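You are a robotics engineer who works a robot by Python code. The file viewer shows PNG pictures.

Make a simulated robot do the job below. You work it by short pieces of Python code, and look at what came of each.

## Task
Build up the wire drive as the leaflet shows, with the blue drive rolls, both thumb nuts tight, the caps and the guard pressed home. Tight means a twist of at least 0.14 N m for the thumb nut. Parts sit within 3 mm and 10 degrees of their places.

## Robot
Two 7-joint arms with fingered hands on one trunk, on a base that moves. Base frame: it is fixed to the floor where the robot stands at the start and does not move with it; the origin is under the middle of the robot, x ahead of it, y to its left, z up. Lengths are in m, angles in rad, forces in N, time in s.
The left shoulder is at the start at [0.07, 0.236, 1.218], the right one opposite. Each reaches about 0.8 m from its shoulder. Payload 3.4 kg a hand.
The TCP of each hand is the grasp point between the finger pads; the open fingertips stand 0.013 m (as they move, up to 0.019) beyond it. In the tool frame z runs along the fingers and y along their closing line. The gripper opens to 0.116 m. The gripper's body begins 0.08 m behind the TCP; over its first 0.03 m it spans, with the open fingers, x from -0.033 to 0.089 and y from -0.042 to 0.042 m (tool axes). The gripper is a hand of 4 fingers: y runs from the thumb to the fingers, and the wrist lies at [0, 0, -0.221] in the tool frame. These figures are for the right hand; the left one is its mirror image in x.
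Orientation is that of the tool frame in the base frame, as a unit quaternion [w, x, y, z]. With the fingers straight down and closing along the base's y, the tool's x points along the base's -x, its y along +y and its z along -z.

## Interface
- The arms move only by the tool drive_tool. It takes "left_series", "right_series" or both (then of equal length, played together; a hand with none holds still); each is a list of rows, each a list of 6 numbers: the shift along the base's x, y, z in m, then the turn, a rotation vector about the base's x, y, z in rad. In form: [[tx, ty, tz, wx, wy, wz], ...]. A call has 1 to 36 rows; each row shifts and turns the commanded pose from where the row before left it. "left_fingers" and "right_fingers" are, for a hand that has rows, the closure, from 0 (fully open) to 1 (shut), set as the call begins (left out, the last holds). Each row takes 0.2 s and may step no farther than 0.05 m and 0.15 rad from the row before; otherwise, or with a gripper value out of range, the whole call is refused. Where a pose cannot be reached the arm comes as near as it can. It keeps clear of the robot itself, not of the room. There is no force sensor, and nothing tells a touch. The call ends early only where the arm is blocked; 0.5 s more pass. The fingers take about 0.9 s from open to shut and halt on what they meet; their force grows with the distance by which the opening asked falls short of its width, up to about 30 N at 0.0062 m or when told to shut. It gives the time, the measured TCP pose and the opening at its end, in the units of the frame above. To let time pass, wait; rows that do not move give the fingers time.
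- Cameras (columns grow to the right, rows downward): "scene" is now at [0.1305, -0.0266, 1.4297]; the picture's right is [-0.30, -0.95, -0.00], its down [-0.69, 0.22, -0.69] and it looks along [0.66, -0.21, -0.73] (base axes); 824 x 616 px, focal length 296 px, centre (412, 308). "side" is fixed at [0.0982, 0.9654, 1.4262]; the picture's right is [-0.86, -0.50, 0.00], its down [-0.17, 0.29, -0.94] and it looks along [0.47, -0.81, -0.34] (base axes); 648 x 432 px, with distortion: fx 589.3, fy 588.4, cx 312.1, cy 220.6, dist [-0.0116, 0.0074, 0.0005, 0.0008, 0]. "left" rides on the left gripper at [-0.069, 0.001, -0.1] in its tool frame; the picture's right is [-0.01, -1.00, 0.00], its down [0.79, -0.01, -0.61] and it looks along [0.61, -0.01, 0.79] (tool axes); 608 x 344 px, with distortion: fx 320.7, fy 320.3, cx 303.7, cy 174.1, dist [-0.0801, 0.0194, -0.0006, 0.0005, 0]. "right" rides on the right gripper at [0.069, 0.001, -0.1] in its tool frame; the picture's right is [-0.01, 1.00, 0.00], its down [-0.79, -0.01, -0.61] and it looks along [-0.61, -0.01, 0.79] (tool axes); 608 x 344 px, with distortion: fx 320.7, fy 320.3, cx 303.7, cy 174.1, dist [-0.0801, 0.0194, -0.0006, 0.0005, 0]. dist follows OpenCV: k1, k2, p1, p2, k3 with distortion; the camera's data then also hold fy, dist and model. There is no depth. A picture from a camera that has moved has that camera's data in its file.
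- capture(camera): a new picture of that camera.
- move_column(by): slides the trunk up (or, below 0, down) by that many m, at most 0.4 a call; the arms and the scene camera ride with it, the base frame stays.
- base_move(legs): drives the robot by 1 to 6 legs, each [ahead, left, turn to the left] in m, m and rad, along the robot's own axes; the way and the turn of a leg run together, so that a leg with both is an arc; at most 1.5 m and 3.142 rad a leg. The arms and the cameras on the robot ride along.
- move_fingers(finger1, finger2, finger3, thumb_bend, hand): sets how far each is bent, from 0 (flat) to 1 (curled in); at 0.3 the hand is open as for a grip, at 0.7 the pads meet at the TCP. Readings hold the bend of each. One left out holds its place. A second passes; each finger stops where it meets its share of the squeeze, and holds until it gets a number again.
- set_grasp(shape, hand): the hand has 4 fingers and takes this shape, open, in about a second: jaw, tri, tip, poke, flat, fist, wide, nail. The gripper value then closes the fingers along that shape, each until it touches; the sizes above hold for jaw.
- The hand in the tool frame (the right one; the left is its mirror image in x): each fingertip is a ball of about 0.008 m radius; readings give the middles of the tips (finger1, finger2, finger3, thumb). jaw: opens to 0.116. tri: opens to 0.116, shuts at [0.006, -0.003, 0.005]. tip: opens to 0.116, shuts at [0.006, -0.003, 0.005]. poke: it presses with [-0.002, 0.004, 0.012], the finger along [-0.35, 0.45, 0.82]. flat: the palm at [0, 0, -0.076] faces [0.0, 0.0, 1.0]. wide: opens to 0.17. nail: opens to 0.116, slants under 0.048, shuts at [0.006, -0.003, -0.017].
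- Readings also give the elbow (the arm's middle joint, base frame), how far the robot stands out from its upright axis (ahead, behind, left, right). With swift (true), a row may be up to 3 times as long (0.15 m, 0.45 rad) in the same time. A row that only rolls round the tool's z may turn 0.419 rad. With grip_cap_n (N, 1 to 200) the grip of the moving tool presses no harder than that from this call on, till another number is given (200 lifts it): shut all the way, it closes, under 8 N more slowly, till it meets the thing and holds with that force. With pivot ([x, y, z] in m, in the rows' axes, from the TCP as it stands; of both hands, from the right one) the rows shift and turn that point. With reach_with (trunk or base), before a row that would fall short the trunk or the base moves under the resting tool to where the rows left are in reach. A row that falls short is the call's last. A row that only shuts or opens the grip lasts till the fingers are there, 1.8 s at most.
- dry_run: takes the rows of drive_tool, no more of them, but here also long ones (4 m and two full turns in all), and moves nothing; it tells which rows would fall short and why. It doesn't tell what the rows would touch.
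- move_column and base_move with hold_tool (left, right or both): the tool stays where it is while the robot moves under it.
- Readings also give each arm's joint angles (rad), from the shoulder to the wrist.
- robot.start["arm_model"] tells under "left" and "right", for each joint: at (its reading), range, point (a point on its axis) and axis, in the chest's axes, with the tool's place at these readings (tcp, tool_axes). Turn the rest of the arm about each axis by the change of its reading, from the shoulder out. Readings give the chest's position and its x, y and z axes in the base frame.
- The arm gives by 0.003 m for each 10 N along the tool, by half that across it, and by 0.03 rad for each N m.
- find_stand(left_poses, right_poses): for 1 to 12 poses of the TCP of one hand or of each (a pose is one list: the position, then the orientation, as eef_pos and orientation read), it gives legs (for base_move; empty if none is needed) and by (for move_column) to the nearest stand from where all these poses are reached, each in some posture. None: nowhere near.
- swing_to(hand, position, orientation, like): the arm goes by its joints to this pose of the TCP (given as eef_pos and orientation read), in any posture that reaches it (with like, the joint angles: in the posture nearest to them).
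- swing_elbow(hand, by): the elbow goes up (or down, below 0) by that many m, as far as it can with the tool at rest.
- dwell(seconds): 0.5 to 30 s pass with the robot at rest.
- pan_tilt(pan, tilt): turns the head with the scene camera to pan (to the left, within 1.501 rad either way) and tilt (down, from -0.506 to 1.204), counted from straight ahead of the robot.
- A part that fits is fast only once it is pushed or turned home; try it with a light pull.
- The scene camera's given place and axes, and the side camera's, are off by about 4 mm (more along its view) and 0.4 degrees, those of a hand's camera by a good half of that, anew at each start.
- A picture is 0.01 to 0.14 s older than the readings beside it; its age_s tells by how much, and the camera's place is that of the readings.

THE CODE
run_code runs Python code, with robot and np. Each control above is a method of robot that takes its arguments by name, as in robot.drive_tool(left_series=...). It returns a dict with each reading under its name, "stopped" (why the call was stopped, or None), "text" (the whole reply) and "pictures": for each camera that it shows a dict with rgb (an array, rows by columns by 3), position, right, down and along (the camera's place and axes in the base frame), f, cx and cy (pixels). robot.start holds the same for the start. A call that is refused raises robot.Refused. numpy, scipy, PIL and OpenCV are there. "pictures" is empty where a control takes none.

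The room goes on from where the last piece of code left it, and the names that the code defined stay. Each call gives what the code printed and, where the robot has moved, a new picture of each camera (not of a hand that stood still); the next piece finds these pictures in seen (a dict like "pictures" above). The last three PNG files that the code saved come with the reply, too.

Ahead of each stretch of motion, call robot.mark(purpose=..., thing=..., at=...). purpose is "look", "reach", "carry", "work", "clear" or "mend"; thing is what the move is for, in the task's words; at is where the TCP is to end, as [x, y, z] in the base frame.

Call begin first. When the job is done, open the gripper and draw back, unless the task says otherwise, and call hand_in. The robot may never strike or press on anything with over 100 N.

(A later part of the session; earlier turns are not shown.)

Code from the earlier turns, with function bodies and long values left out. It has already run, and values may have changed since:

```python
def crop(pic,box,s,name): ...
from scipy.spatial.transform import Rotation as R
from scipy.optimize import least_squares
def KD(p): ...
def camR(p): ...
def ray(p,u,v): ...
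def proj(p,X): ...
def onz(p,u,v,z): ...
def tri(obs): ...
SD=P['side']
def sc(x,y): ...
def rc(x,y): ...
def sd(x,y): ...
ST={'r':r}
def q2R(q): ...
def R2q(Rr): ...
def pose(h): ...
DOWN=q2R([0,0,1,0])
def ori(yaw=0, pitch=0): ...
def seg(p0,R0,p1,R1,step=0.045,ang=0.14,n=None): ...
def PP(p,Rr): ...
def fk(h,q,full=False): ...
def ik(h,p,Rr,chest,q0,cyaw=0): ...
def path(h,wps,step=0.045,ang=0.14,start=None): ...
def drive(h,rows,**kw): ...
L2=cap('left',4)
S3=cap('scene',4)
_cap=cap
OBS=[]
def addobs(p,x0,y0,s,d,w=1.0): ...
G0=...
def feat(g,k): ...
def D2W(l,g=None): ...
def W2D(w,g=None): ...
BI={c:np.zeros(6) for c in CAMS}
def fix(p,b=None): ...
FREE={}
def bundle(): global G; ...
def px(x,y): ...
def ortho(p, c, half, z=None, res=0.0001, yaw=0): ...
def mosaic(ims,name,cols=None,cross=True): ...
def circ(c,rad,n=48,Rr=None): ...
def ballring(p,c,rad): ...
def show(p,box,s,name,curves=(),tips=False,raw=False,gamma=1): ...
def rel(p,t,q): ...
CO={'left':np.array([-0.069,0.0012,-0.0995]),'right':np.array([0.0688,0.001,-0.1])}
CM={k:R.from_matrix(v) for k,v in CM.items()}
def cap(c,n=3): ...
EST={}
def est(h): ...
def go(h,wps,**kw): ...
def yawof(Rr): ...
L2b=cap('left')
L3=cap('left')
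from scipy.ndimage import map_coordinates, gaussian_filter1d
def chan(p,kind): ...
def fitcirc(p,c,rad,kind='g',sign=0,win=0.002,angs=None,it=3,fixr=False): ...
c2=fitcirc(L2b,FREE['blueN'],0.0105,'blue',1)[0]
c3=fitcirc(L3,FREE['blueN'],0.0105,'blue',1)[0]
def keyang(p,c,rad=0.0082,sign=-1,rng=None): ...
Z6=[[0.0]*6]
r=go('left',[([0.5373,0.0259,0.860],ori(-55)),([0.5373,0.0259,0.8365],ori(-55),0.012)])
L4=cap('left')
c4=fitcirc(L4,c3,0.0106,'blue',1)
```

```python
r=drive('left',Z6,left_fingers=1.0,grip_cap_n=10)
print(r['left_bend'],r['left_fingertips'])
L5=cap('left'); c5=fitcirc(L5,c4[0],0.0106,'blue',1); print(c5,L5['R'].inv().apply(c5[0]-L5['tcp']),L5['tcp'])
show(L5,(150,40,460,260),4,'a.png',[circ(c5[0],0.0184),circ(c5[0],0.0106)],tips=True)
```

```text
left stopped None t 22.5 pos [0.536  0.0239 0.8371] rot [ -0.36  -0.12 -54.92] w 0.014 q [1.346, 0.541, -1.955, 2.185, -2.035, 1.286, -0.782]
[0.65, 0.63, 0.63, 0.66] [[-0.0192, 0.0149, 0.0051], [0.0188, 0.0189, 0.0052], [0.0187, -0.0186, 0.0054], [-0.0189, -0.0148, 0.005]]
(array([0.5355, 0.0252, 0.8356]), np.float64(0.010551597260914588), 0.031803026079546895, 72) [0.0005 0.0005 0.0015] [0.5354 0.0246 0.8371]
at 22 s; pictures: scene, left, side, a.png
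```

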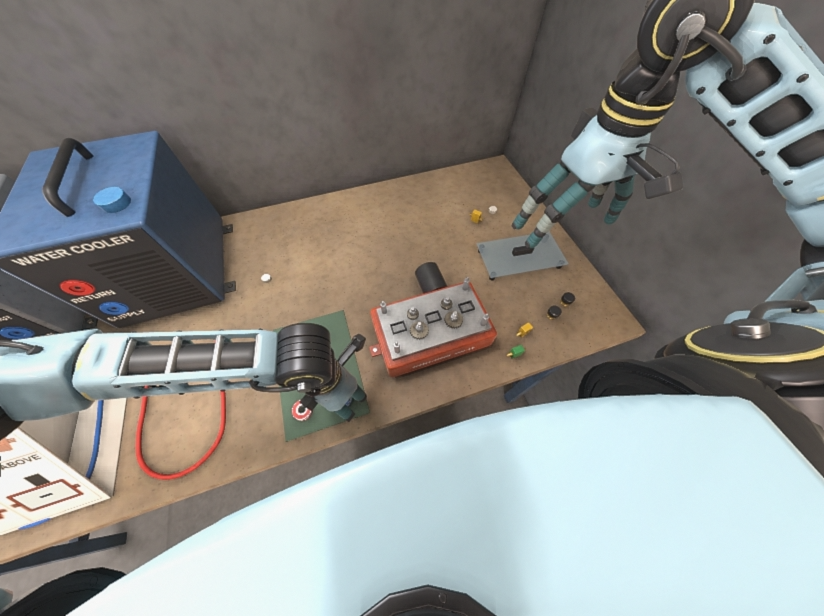

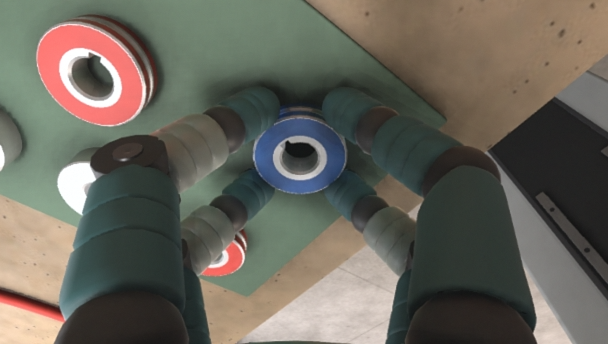

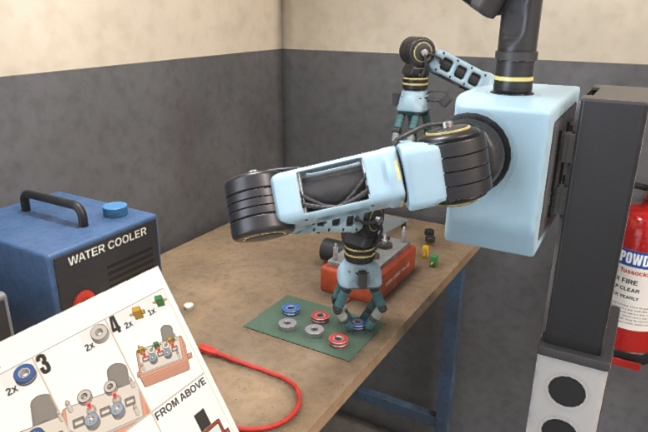

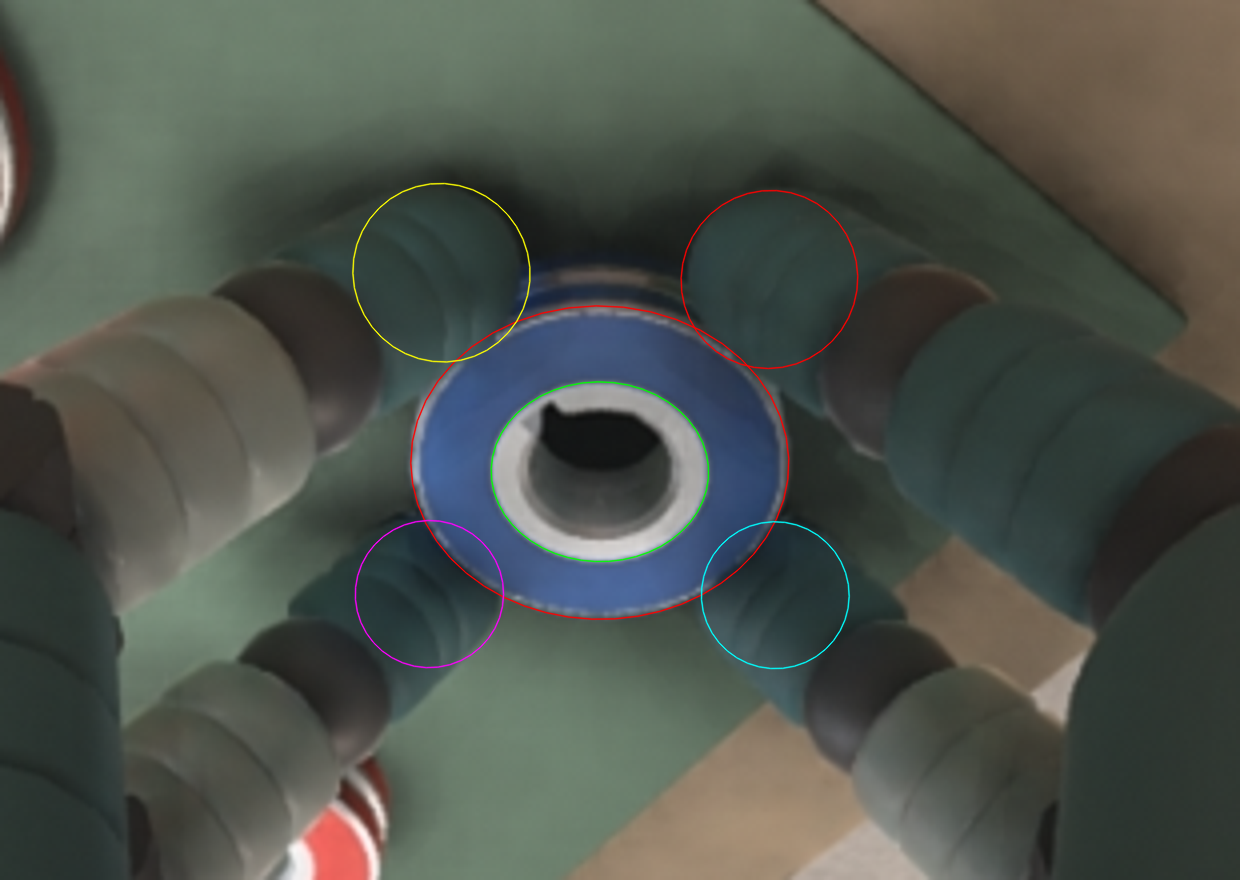

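```python
def both(lrows,rrows):
    n=max(len(lrows),len(rrows))
    return lrows+[[0.0]*6]*(n-len(lrows)), rrows+[[0.0]*6]*(n-len(rrows))
shR=feat(G,'shR')
lrows=path('left',[([0.536,0.025,0.87],ori(-50)),([0.545,-0.01,0.965],ori(-15)),([shR[0],shR[1],0.985],ori(88))],start=est('left'))
rrows=path('right',[([0.54,-0.42,1.03],ori(90))],start=est('right'))
lrows,rrows=both(lrows,rrows); print(len(lrows))
print(robot.dry_run(left_series=lrows,right_series=rrows)['text'])
ch=np.array(r['chest position'])
q,e=ik('right',[0.54,-0.42,1.03],ori(90),ch,np.array(r['right_joint angles'])); print(q,e,fk('right',q,True)[1][3]+ch)
q,e=ik('left',[shR[0],shR[1],0.985],ori(88),ch,np.array(r['left_joint angles'])); print(q,e,fk('left',q,True)[1][3]+ch)
print('wall',tri([(fix(S3),505,155),(fix(SD),287,196)]),onz(fix(S3),505,155,0.822),onz(fix(S3),646,333,0.822))
```

```text
19
every row is in reach
left fingertips at the last pose, as now bent (base frame): [[0.576, -0.204, 0.978], [0.571, -0.242, 0.978], [0.608, -0.243, 0.978], [0.606, -0.205, 0.978]]
right fingertips at the last pose, as now bent (base frame): [[0.473, -0.437, 1.025], [0.473, -0.399, 1.025], [0.605, -0.4, 1.025], [0.605, -0.438, 1.025]]
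[ 0.8605  2.0037 -0.8681  2.4029 -1.351   1.3952  0.481 ] 0.00010263018361910195 [ 0.2612 -0.5338  1.2984]
[ 1.4128 -0.3405 -1.486   1.2599 -1.7528  1.6562  1.5514] 6.275498296101476e-05 [0.5669 0.0774 1.1857]
wall (array([ 1.1374, -0.6633,  0.8112]), [[0.1, 0.2], [-0.1, -0.1]]) [ 1.1245 -0.6528  0.822 ] [ 0.4504 -0.6364  0.822 ]
at 22 s; pictures: scene, side
```

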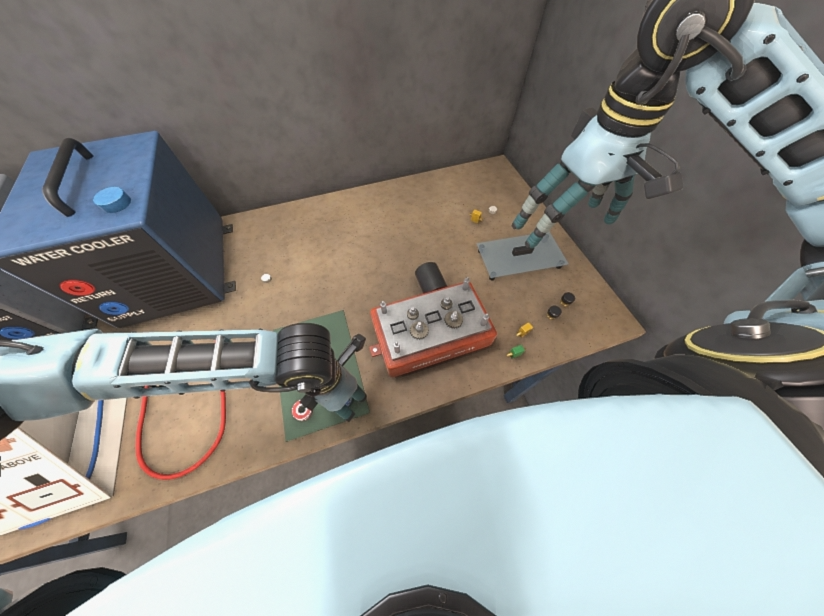

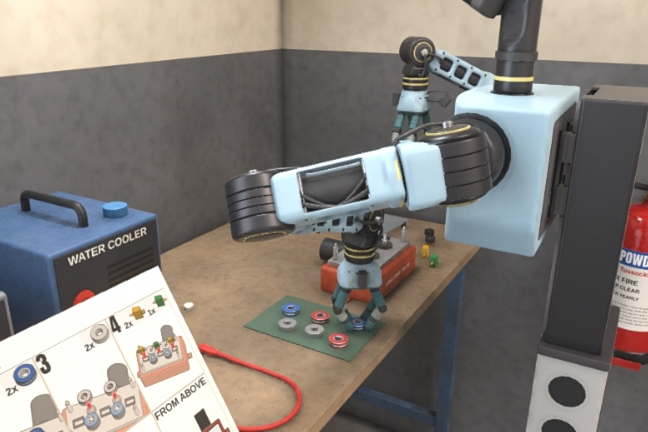

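```python
robot.mark(purpose="carry", thing="blue drive roll", at=[float(shR[0]),float(shR[1]),0.914])
r=robot.drive_tool(left_series=lrows,right_series=rrows); ST['r']=r
print(r['text'])
L6=cap('left');R3=cap('right')
def dcurves():
    cs=[]
    for k in ('shL','shR','piL','piR','poFL','poFR','poNL','poNR'): cs.append(circ(feat(G,k),0.003))
    cs.append(np.array([feat(G,k) for k in('cFL','cFR','cNR','cNL','cFL')]))
    return cs
show(L6,(130,0,480,230),4,'a.png',dcurves())
show(R3,(160,100,460,344),4,'b.png',dcurves())
```

```text
time: 27.6
left_eef_pos: [0.5905, -0.2245, 0.9821]
left_orientation: [-0.001, -0.695, 0.719, -0.001]
left_width: 0.0135
left_shape: tip
left_bend: [0.68, 0.65, 0.65, 0.67]
left_fingertips: [[-0.0186, 0.0117, 0.0044], [0.0194, 0.016, 0.0037], [0.0192, -0.0156, 0.0041], [-0.02, -0.0097, 0.0031]]
left_joint angles: [1.473, -0.325, -1.545, 1.286, -1.677, 1.595, 1.569]
left_elbow: [0.571, 0.0842, 1.2007]
right_eef_pos: [0.5395, -0.42, 1.0305]
right_orientation: [0.003, -0.705, 0.709, 0.001]
right_width: 0.116
right_shape: jaw
right_bend: [0.3, 0.3, 0.3, 0.3]
right_fingertips: [[0.0188, 0.0665, 0.0054], [-0.0188, 0.0665, 0.0047], [-0.0184, -0.0667, 0.0053], [0.0188, -0.0665, 0.0046]]
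right_joint angles: [0.778, 2.066, -0.806, 2.419, -1.312, 1.332, 0.469]
right_elbow: [0.2628, -0.5239, 1.3178]
left joints allow a turn about the tool's z of: [4.538, -1.396]
right joints allow a turn about the tool's z of: [2.793, -3.491]
trunk travel left (down, up): [-0.727, 0.213]
robot x, y, heading: [0.2512, -0.038, 0.008]
stands out: [0.396, 0.263, 0.3, 0.562]
chest position: [0.2525, -0.0408, 1.2227]
chest axes: [[1.0, 0.0036, -0.0018], [-0.0036, 1.0, 0.0021], [0.0018, -0.0021, 1.0]]
head pan, tilt: [-0.353, 1.051]
at 28 s; pictures: scene, right, left, side, a.png, b.png
```

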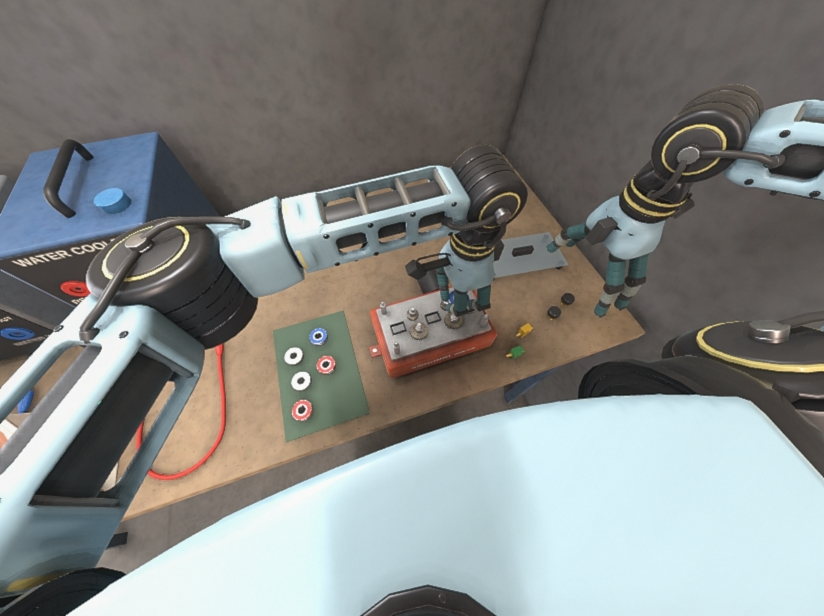

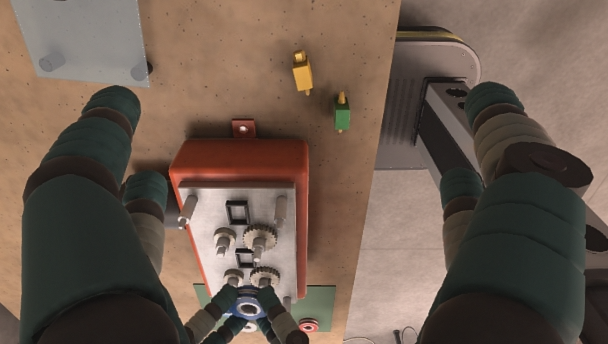

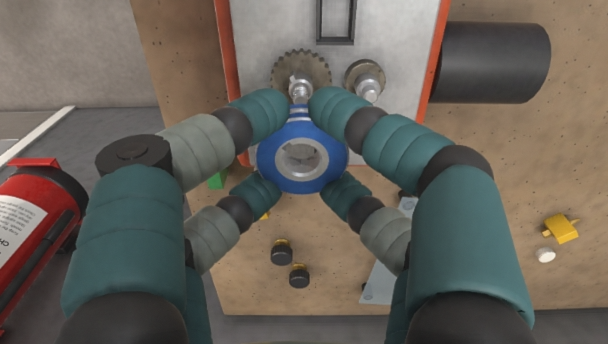

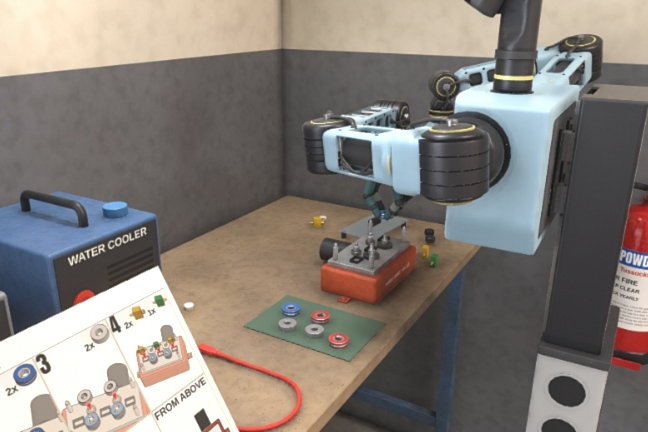

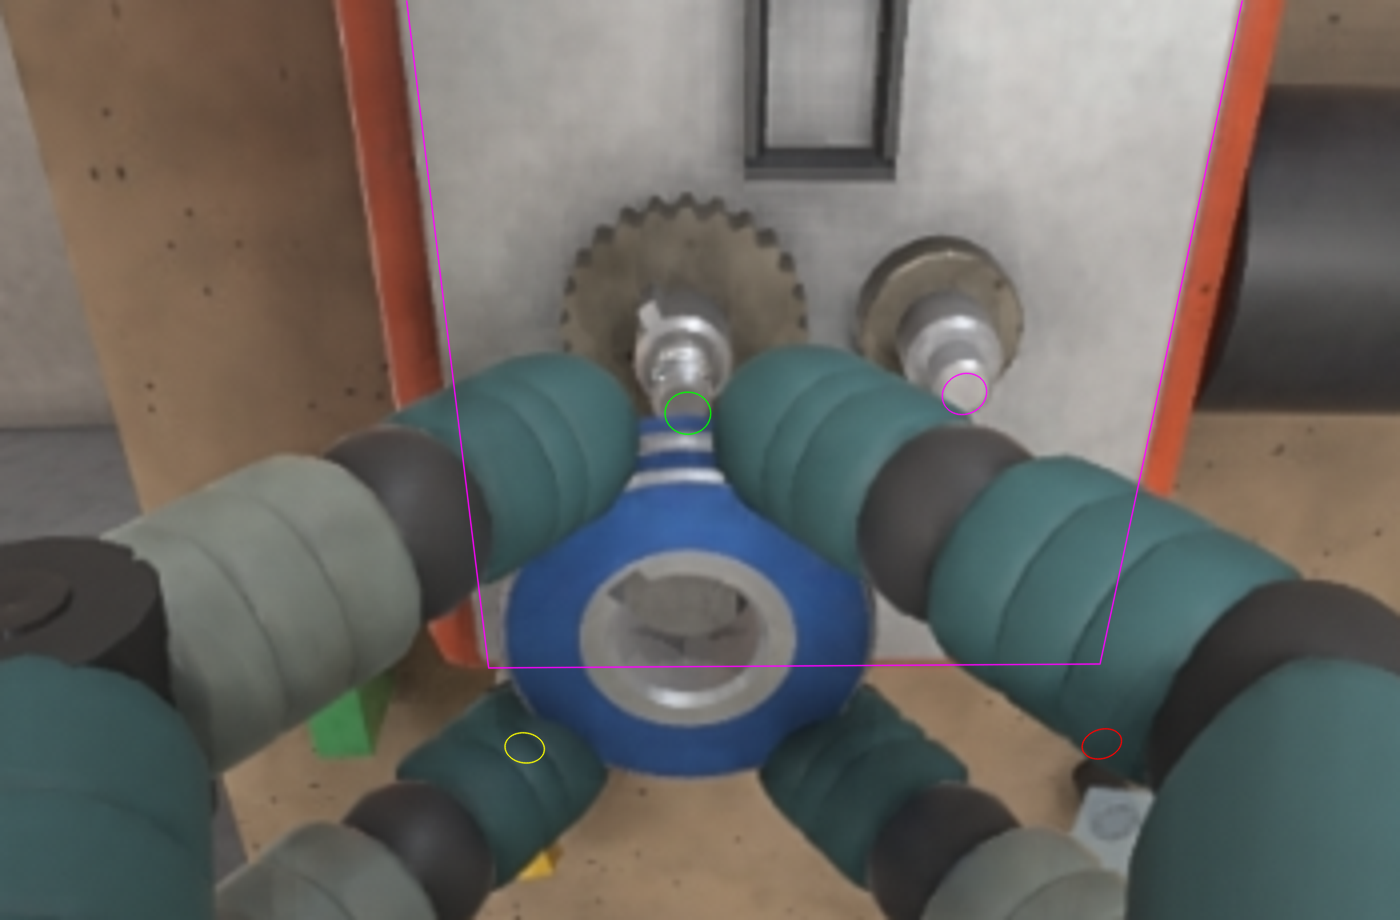

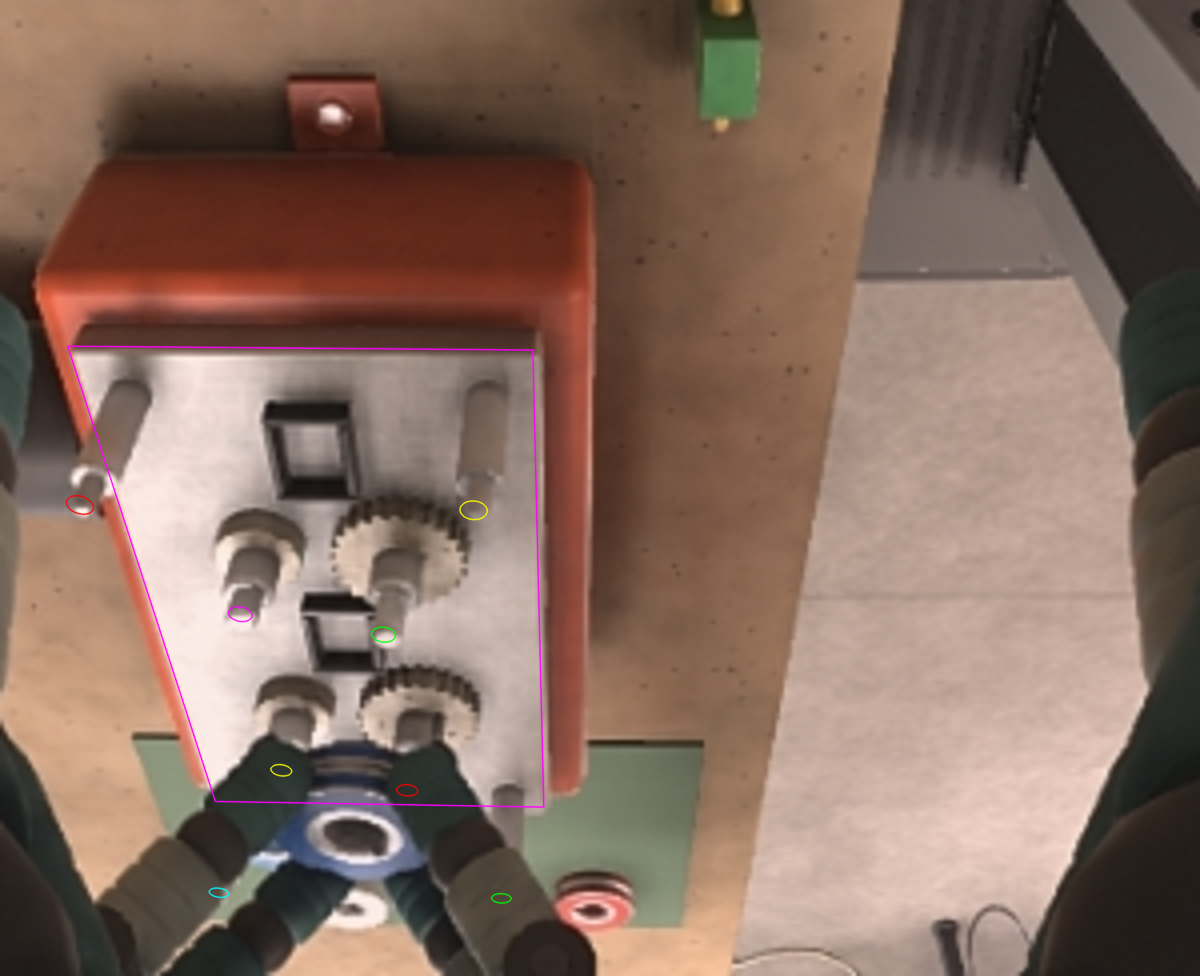

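```python
show(L6,(262,40,392,125),11,'a.png')
show(L6,(262,125,342,195),14,'b.png')
def fit3(p,c,rads,kinds,signs,angs=None,tilt=True,win=0.0015):
    # 3D pose of concentric circles of known radii, from edge pixels
    f=fix(p); uvs=[];rs=[]
    for rad,kind,sg in zip(rads,kinds,signs):
        I=chan(p,kind); c1,r1,_,_=fitcirc(p,c,rad,kind,sg,win=win,angs=angs)
        for a in np.radians(np.arange(0,360,4) if angs is None else angs):
            rr=r1+np.linspace(-0.0008,0.0008,41); uv=proj(f,c1+np.outer(rr,[np.cos(a),np.sin(a),0]))
            g=sg*gaussian_filter1d(map_coordinates(I,[uv[:,1],uv[:,0]],order=3,mode='nearest'),2,order=1); i=np.argmax(g)
            if 0<i<40: uvs.append(uv[i]);rs.append(rad)
    o=f['position']; ds=np.array([ray(f,*u)[1] for u in uvs]); rs=np.array(rs)
    def fun(x):
        n=np.array([x[3],x[4],1.]) if tilt else np.array([0,0,1.]); t=((x[:3]-o)@n)/(ds@n)
        return (np.linalg.norm(o+ds*t[:,None]-x[:3],axis=1)-rs)*1000
    s=least_squares(fun,np.r_[c1,0,0],loss='cauchy',f_scale=0.1,x_scale=0.001)
    return s.x[:3],np.degrees(s.x[3:]),float(np.median(np.abs(s.fun)))
for p in (L3,L4,L5,L6):
    c0=p['tcp']+p['R'].apply([0,0,0.001]) if p is not L3 else c3
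    for tl in (False,True):
        c,t,e=fit3(p,c0,[0.01058,0.0176],['blue','blue'],[1,-1],tilt=tl); print(c,p['R'].inv().apply(c-p['tcp'])*1000,t,e)
```

```text
[0.5375 0.0257 0.836 ] [ 0.4157 -2.3874 49.9463] [0. 0.] 0.03933969461351536
[0.5375 0.0256 0.836 ] [ 0.3971 -2.3886 49.9042] [-0.1064  0.0021] 0.03821340218828056
[0.5368 0.0259 0.8354] [0.1092 0.974  0.9794] [0. 0.] 0.04119673990732233
[0.5368 0.026  0.8353] [0.1576 0.9691 1.0609] [-0.0813 -0.239 ] 0.03851037848801725
[0.5354 0.0254 0.8353] [0.7063 0.4566 1.7482] [0. 0.] 0.04089283505997153
[0.5354 0.0254 0.8353] [0.7155 0.4638 1.7619] [0.2353 0.1323] 0.03725485004527421
[ 0.5906 -0.2257  0.9806] [ 1.3963 -0.274   1.6163] [0. 0.] 0.09091260120929097
[ 0.5906 -0.2252  0.9814] [ 0.8551 -0.2991  0.8059] [ 0.6732 -1.1348] 0.06222331702205805
at 28 s; pictures: a.png, b.png
```

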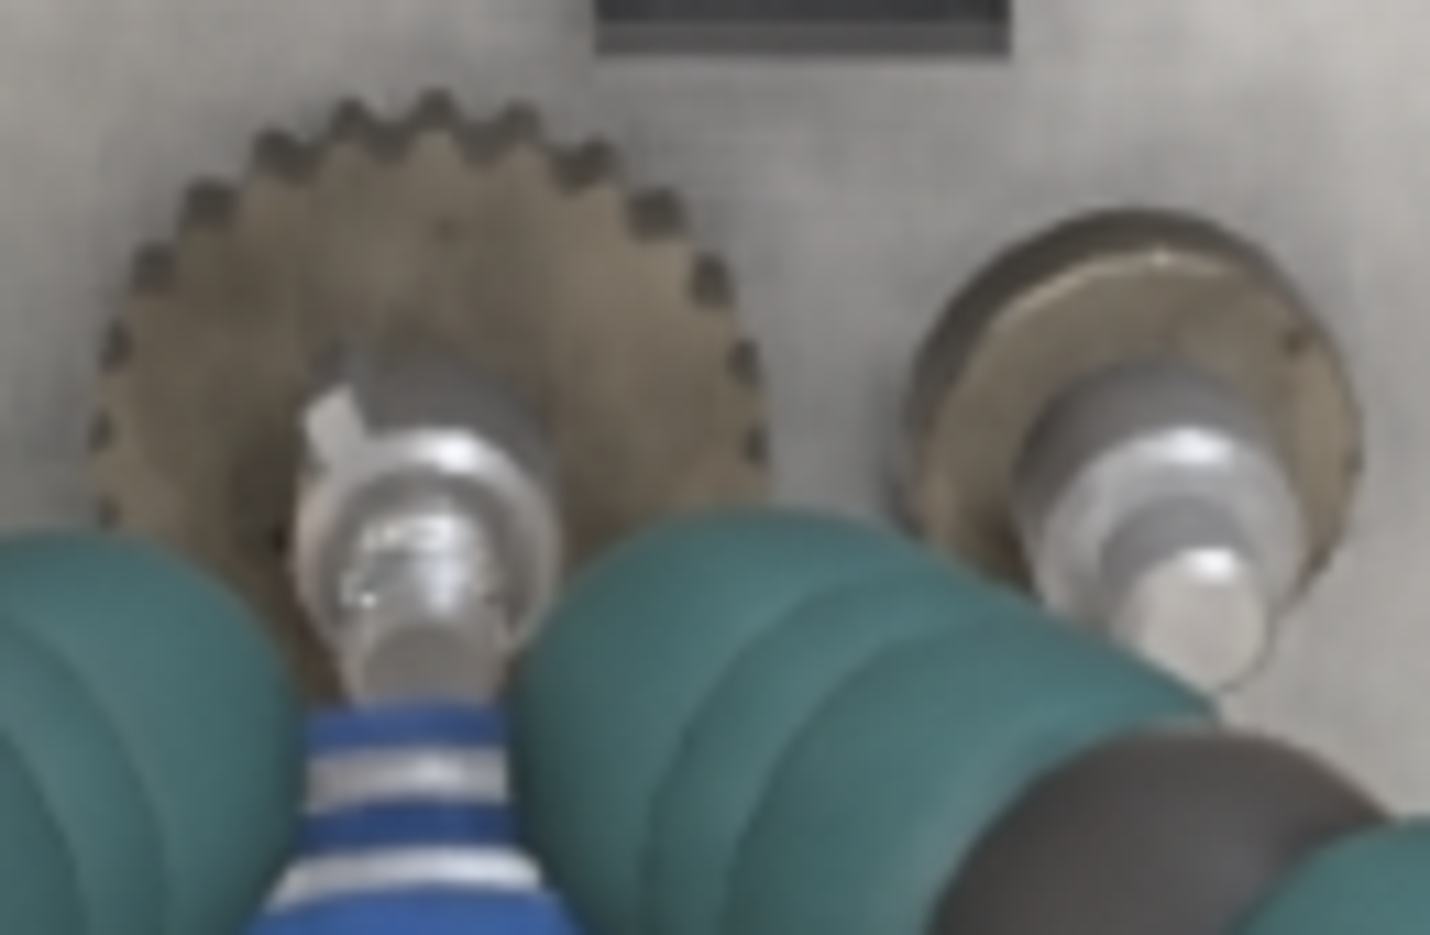

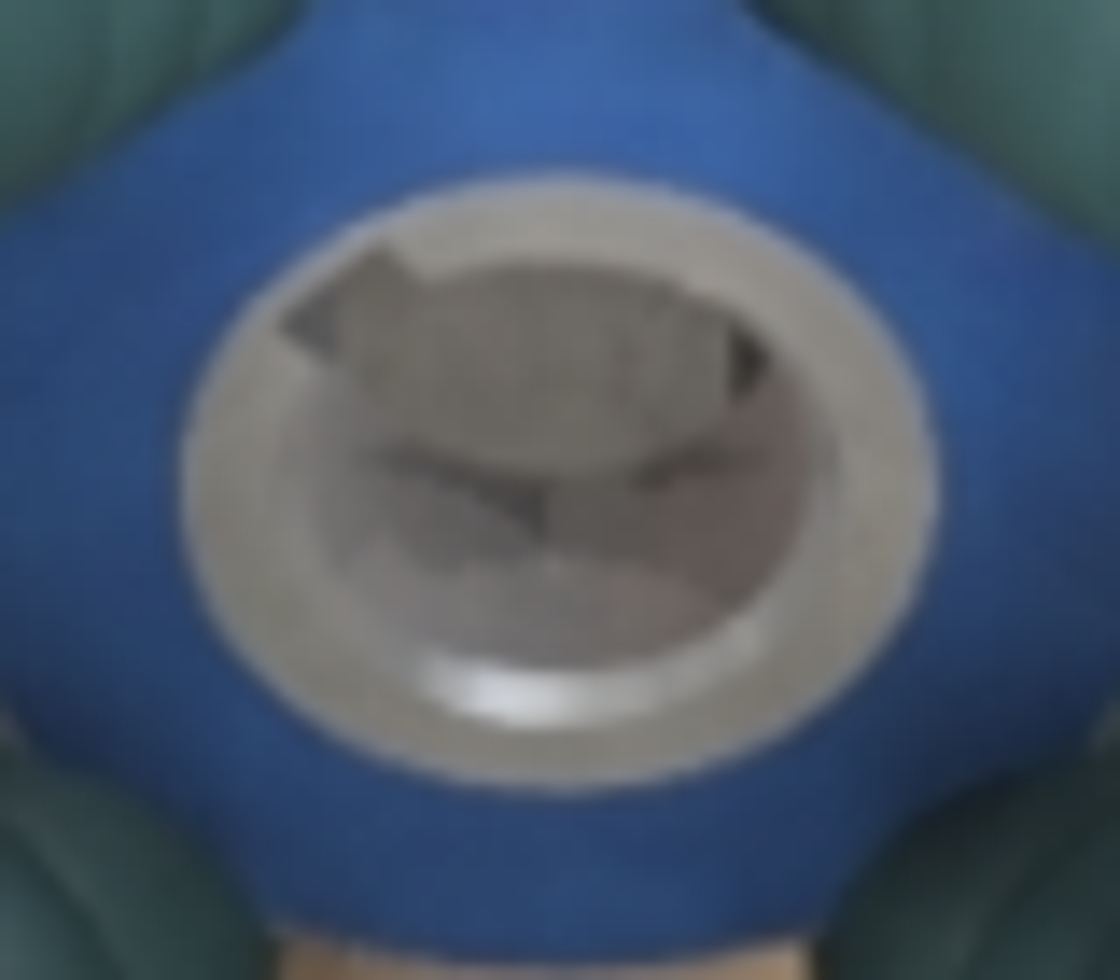

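```python
def zp(p,x0,y0,s,x,y,z): return onz(fix(p),x0+x/s-.5,y0+y/s-.5,z)
def ang(d): return float(np.degrees(np.arctan2(d[1],d[0])))
addobs(L6,262,40,11,dict(shR=(428,683),piR=(1203,633)))
addobs(R3,160,100,4,dict(shR=(386,637),piR=(242,615),poFR=(84,509),poNR=(478,511),cNR=(538,354),cFR=(72,350)))
FREE['blueN']=np.array([0.5373,0.0259,0.8355])
for p,c in ((L3,c3),(L4,c4[0])): OBS.append((p,'blueN',*proj(fix(p),c)[0],1.0))
FREE['sRR']=np.array([0.62,-0.204,0.9]);FREE['sRN']=np.array([0.6,-0.204,0.9])
bundle_old=dict(BI)
# fingertips as known points in the tool frame tie the hand camera's lateral offset
del FREE['sRR'],FREE['sRN']
G0.update(G); bundle()
shR=feat(G,'shR'); print(shR)
tip=zp(L6,262,40,11,428,683,shR[2]); print('tip',tip)
for dz in (0.016,0.017,0.018,0.019,0.02):
    z=G['z']+dz; s_=zp(L6,262,40,11,428,548,z); a=zp(L6,262,40,11,345,385,z); b=zp(L6,262,40,11,303,412,z)
    print(dz,s_,'dia',np.linalg.norm(zp(L6,262,40,11,293,548,z)-zp(L6,262,40,11,563,548,z)),'key',ang((a+b)/2-tip),np.linalg.norm(((a+b)/2-tip)[:2]),np.linalg.norm(a-b),ang(a-b)+90)
c6,t,e=fit3(L6,L6['tcp']+L6['R'].apply([0,0,0.001]),[0.01058,0.0176],['blue','blue'],[1,-1]); print(c6,t,e)
a=zp(L6,262,125,14,385,243,c6[2]);b=zp(L6,262,125,14,276,325,c6[2]); print('keyway',ang((a+b)/2-c6),np.linalg.norm((a+b)/2-c6),np.linalg.norm(a-b),ang(a-b)+90, yawof(L6['R']))
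```

```text
{'cx': 0.6087, 'cy': -0.1901, 'yaw': -0.0158, 'z': 0.8944, 'a': 0.0441, 'b': 0.0882, 'hp': 0.0391, 'xs': -0.0185, 'ys': 0.0361, 'hs': 0.0333, 'xi': 0.0191, 'hi': 0.0275, 'A': 0.0562, 'B': 0.1015}
scene [-3.1  3.5 -2.5] [ 0.04 -0.19 -0.28]
side [0.6 0.8 0.1] [-0.27  0.15 -0.11]
left [ 0.6  0.2 -2. ] [-0.1   0.3   0.03]
right [ 0.4 -0.3  2.6] [-0.15 -0.04 -0.15]
rms 0.31968322612836436 [('scene', 'cNR', [-0.2, 1.2]), ('scene', 'poNL', [-0.3, 1.2]), ('scene', 'cFR', [-0.9, -0.0]), ('scene', 'piL', [0.9, 0.1]), ('side', 'piL', [-0.1, 0.7]), ('side', 'cNL', [0.2, -0.7])]
{'blueN': [0.5372, 0.0264, 0.8359], 'redN': [0.5392, 0.1006, 0.835]}
[ 0.5896 -0.2259  0.9277]
tip [ 0.5895 -0.2258  0.9277]
0.016 [ 0.5894 -0.2262  0.9104] dia 0.013935697115944966 key 123.63889931085754 0.009220077909477882 0.002560455141644047 121.8380803201263
0.017 [ 0.5894 -0.2258  0.9114] dia 0.013855110507703843 key 122.17434341178792 0.009506586925540256 0.002545648677804989 121.83808032012631
0.018 [ 0.5894 -0.2254  0.9124] dia 0.013774523899462722 key 120.79632208582994 0.009798941857908769 0.00253084221396604 121.83808032012553
0.019 [ 0.5894 -0.225   0.9134] dia 0.0136939372912216 key 119.49884660859256 0.010096634901902313 0.0025160357501269968 121.83808032012607
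0.02 [ 0.5894 -0.2246  0.9144] dia 0.013613350682980477 key 118.27627606613224 0.0103992076330728 0.0025012292862879536 121.83808032012661
[ 0.5901 -0.2259  0.9811] [ 0.4754 -1.0024] 0.05608320637582025
keyway 129.26484589921063 0.009392008154637766 0.003976630129389091 129.38650847374862 88.01045302747434
at 28 s; pictures: none, as the robot has not moved
```

```python
def inhand(p,c): return p['R'].inv().apply(c-p['tcp'])
def tcp_for(target,Rr,off): return np.array(target)-Rr.apply(off)
off=inhand(L6,c6); print(off)
Rp=ori(82.5)
t1=tcp_for([0.5895,-0.2258,0.945],Rp,off); t2=tcp_for([0.5895,-0.2258,0.929],Rp,off)
r=go('left',[(t1,Rp,0.02),(t2,Rp,0.008)])
L7=cap('left');R4=cap('right')
c7,t,e=fit3(L7,L7['tcp']+L7['R'].apply(off),[0.01058,0.0176],['blue','blue'],[1,-1]); print(c7,t,e,inhand(L7,c7),r['left_fingertips'])
show(L7,(252,110,352,200),12,'a.png',[circ(c7,0.01058),circ([c7[0],c7[1],shR[2]],0.003)])
show(R4,(200,200,320,320),9,'b.png')
```

```text
[0.0016 0.0002 0.0011]
left stopped None t 29.4 pos [ 0.5902 -0.2233  0.9305] rot [ 0.25  0.13 82.3 ] w 0.0134 q [1.393, -0.33, -1.642, 1.253, -1.726, 1.504, 1.457]
[ 0.5904 -0.2246  0.93  ] [ 0.5299 -1.2921] 0.05948123546311787 [0.0015 0.0001 0.0011] [[-0.0186, 0.0117, 0.0044], [0.0194, 0.016, 0.0037], [0.0192, -0.0156, 0.0041], [-0.02, -0.0097, 0.0031]]
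at 29 s; pictures: scene, left, side, a.png, b.png
```

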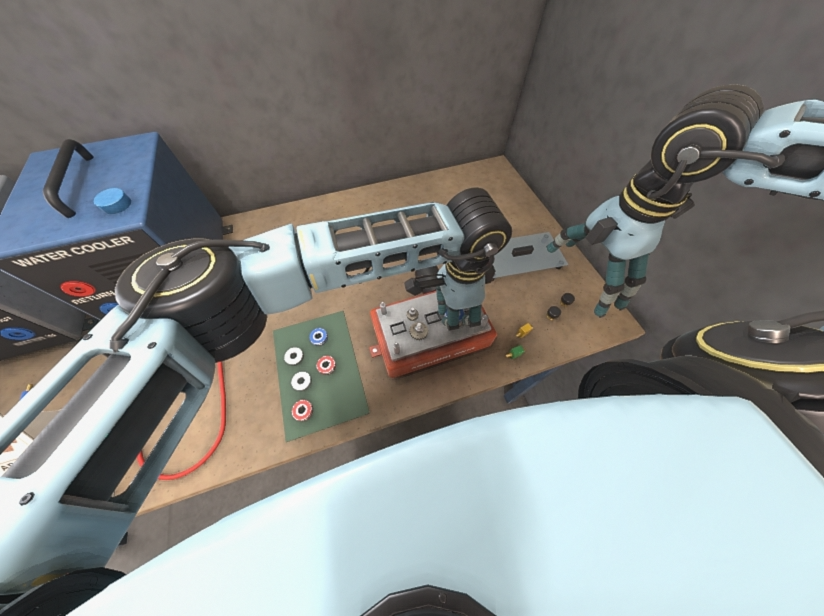

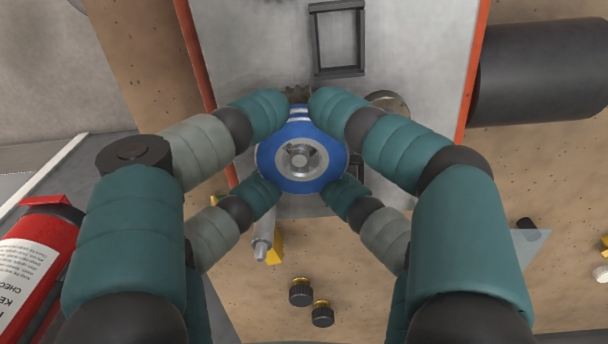

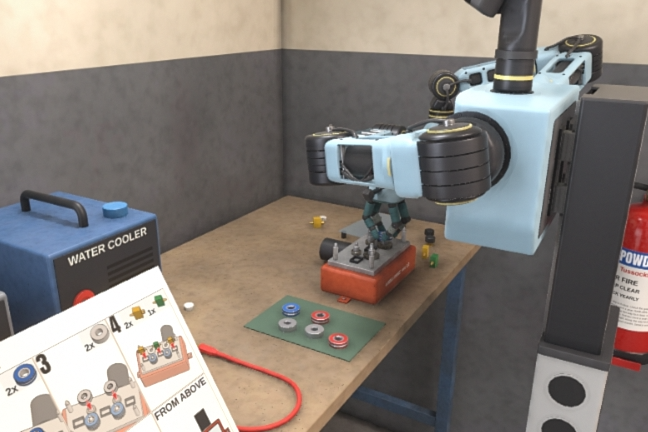

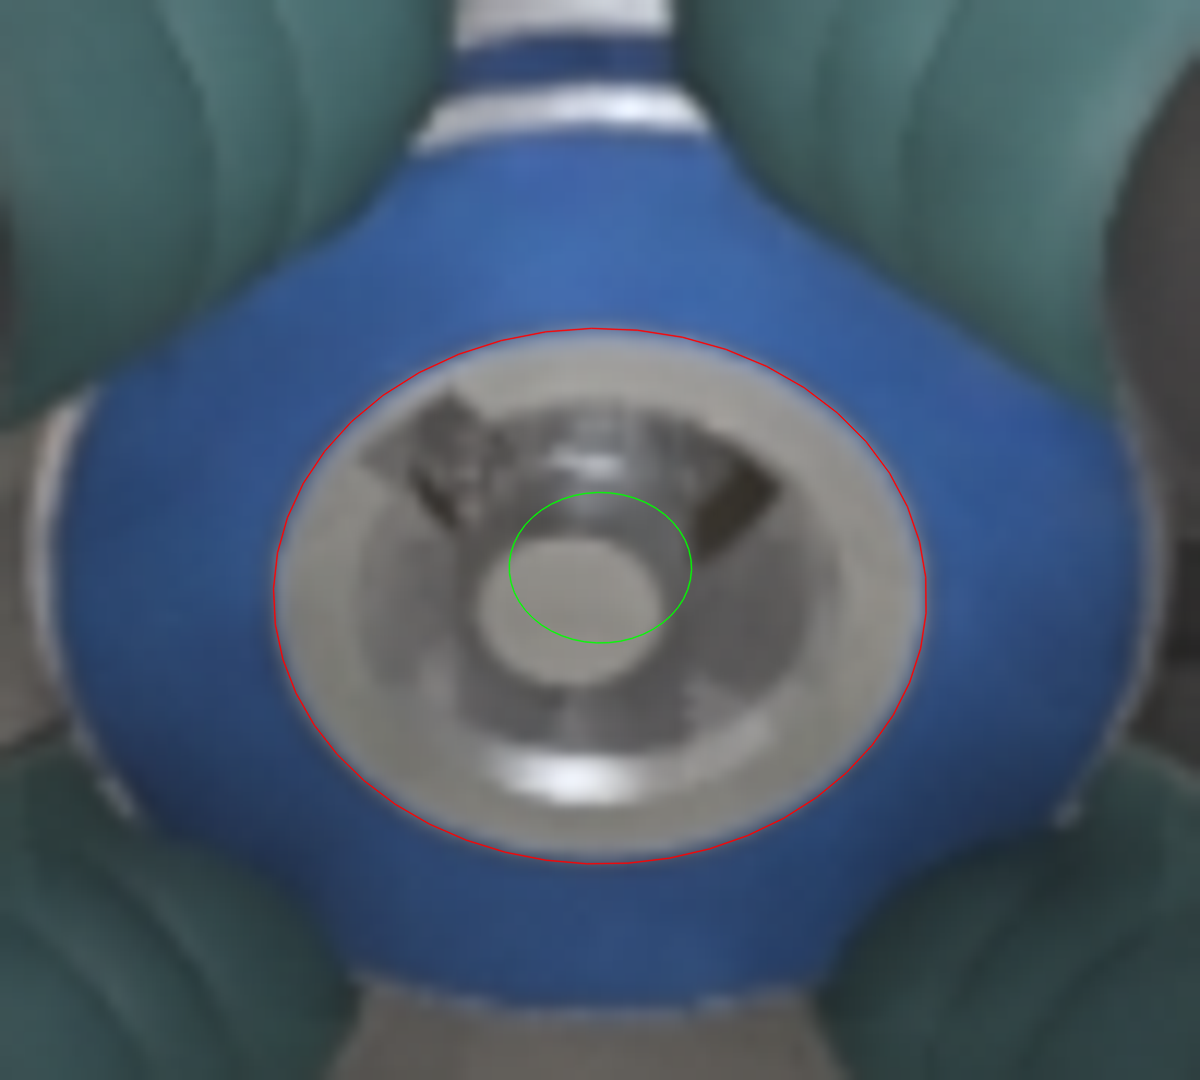

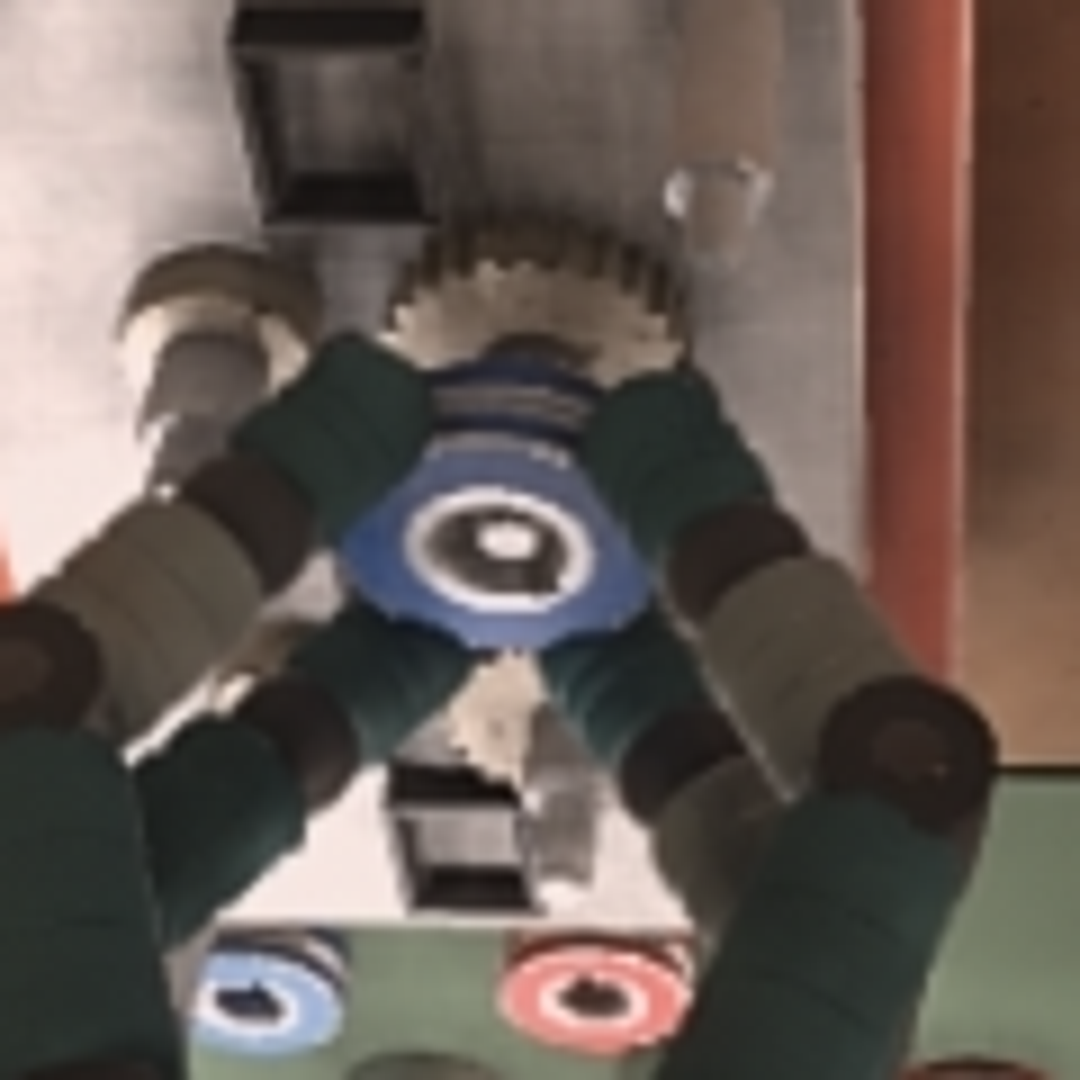

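```python
def uvz(x0,y0,s,x,y): return x0+x/s-.5,y0+y/s-.5
fl,fr=fix(L7),fix(R4)
stud=tri([(fl,*uvz(252,110,12,570,611)),(fr,*uvz(200,200,9,507,540))])
hub=tri([(fl,*proj(fl,c7)[0]),(fr,*uvz(200,200,9,500,549))])
print(stud,hub,(stud[0]-hub[0])*1000)
print((zp(L7,252,110,12,570,611,shR[2])-c7)*1000)
```

```text
(array([ 0.5895, -0.2257,  0.9284]), [[0.6, 0.0], [0.2, 0.0]]) (array([ 0.5904, -0.2252,  0.9292]), [[0.2, 0.0], [0.1, 0.0]]) [-0.9042 -0.524  -0.8157]
[-1.2121 -1.5617 -2.3573]
at 29 s; pictures: none, as the robot has not moved
```

```python
def mv(h,ds,**kw):
    rows=[list(map(float,d))+[0.0]*(6-len(d)) for d in ds]
    return drive(h,rows,**kw)
r=mv('left',[[-0.0009,-0.0008,-0.001],[0,0,-0.002],[0,0,-0.0025],[0,0,-0.0025],[0,0,-0.0025]])
L8=cap('left');R5=cap('right')
c8,t,e=fit3(L8,L8['tcp']+L8['R'].apply(off),[0.01058,0.0176],['blue','blue'],[1,-1]); print(c8,t,e,inhand(L8,c8),r['left_fingertips'])
show(L8,(252,110,352,210),11,'a.png',[circ([c8[0],c8[1],shR[2]+0.0005],0.003)])
show(R5,(200,200,320,320),9,'b.png')
```

```text
left stopped None t 30.8 pos [ 0.5888 -0.2244  0.9206] rot [ 0.25  0.13 82.3 ] w 0.0134 q [1.377, -0.335, -1.66, 1.239, -1.735, 1.487, 1.454]
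[ 0.5885 -0.226   0.9198] [ 0.2659 -1.3296] 0.058391135818283355 [0.0016 0.0001 0.0011] [[-0.0187, 0.0118, 0.0028], [0.0194, 0.016, 0.0037], [0.0192, -0.0156, 0.0041], [-0.02, -0.0097, 0.0031]]
at 31 s; pictures: scene, left, side, a.png, b.png
```

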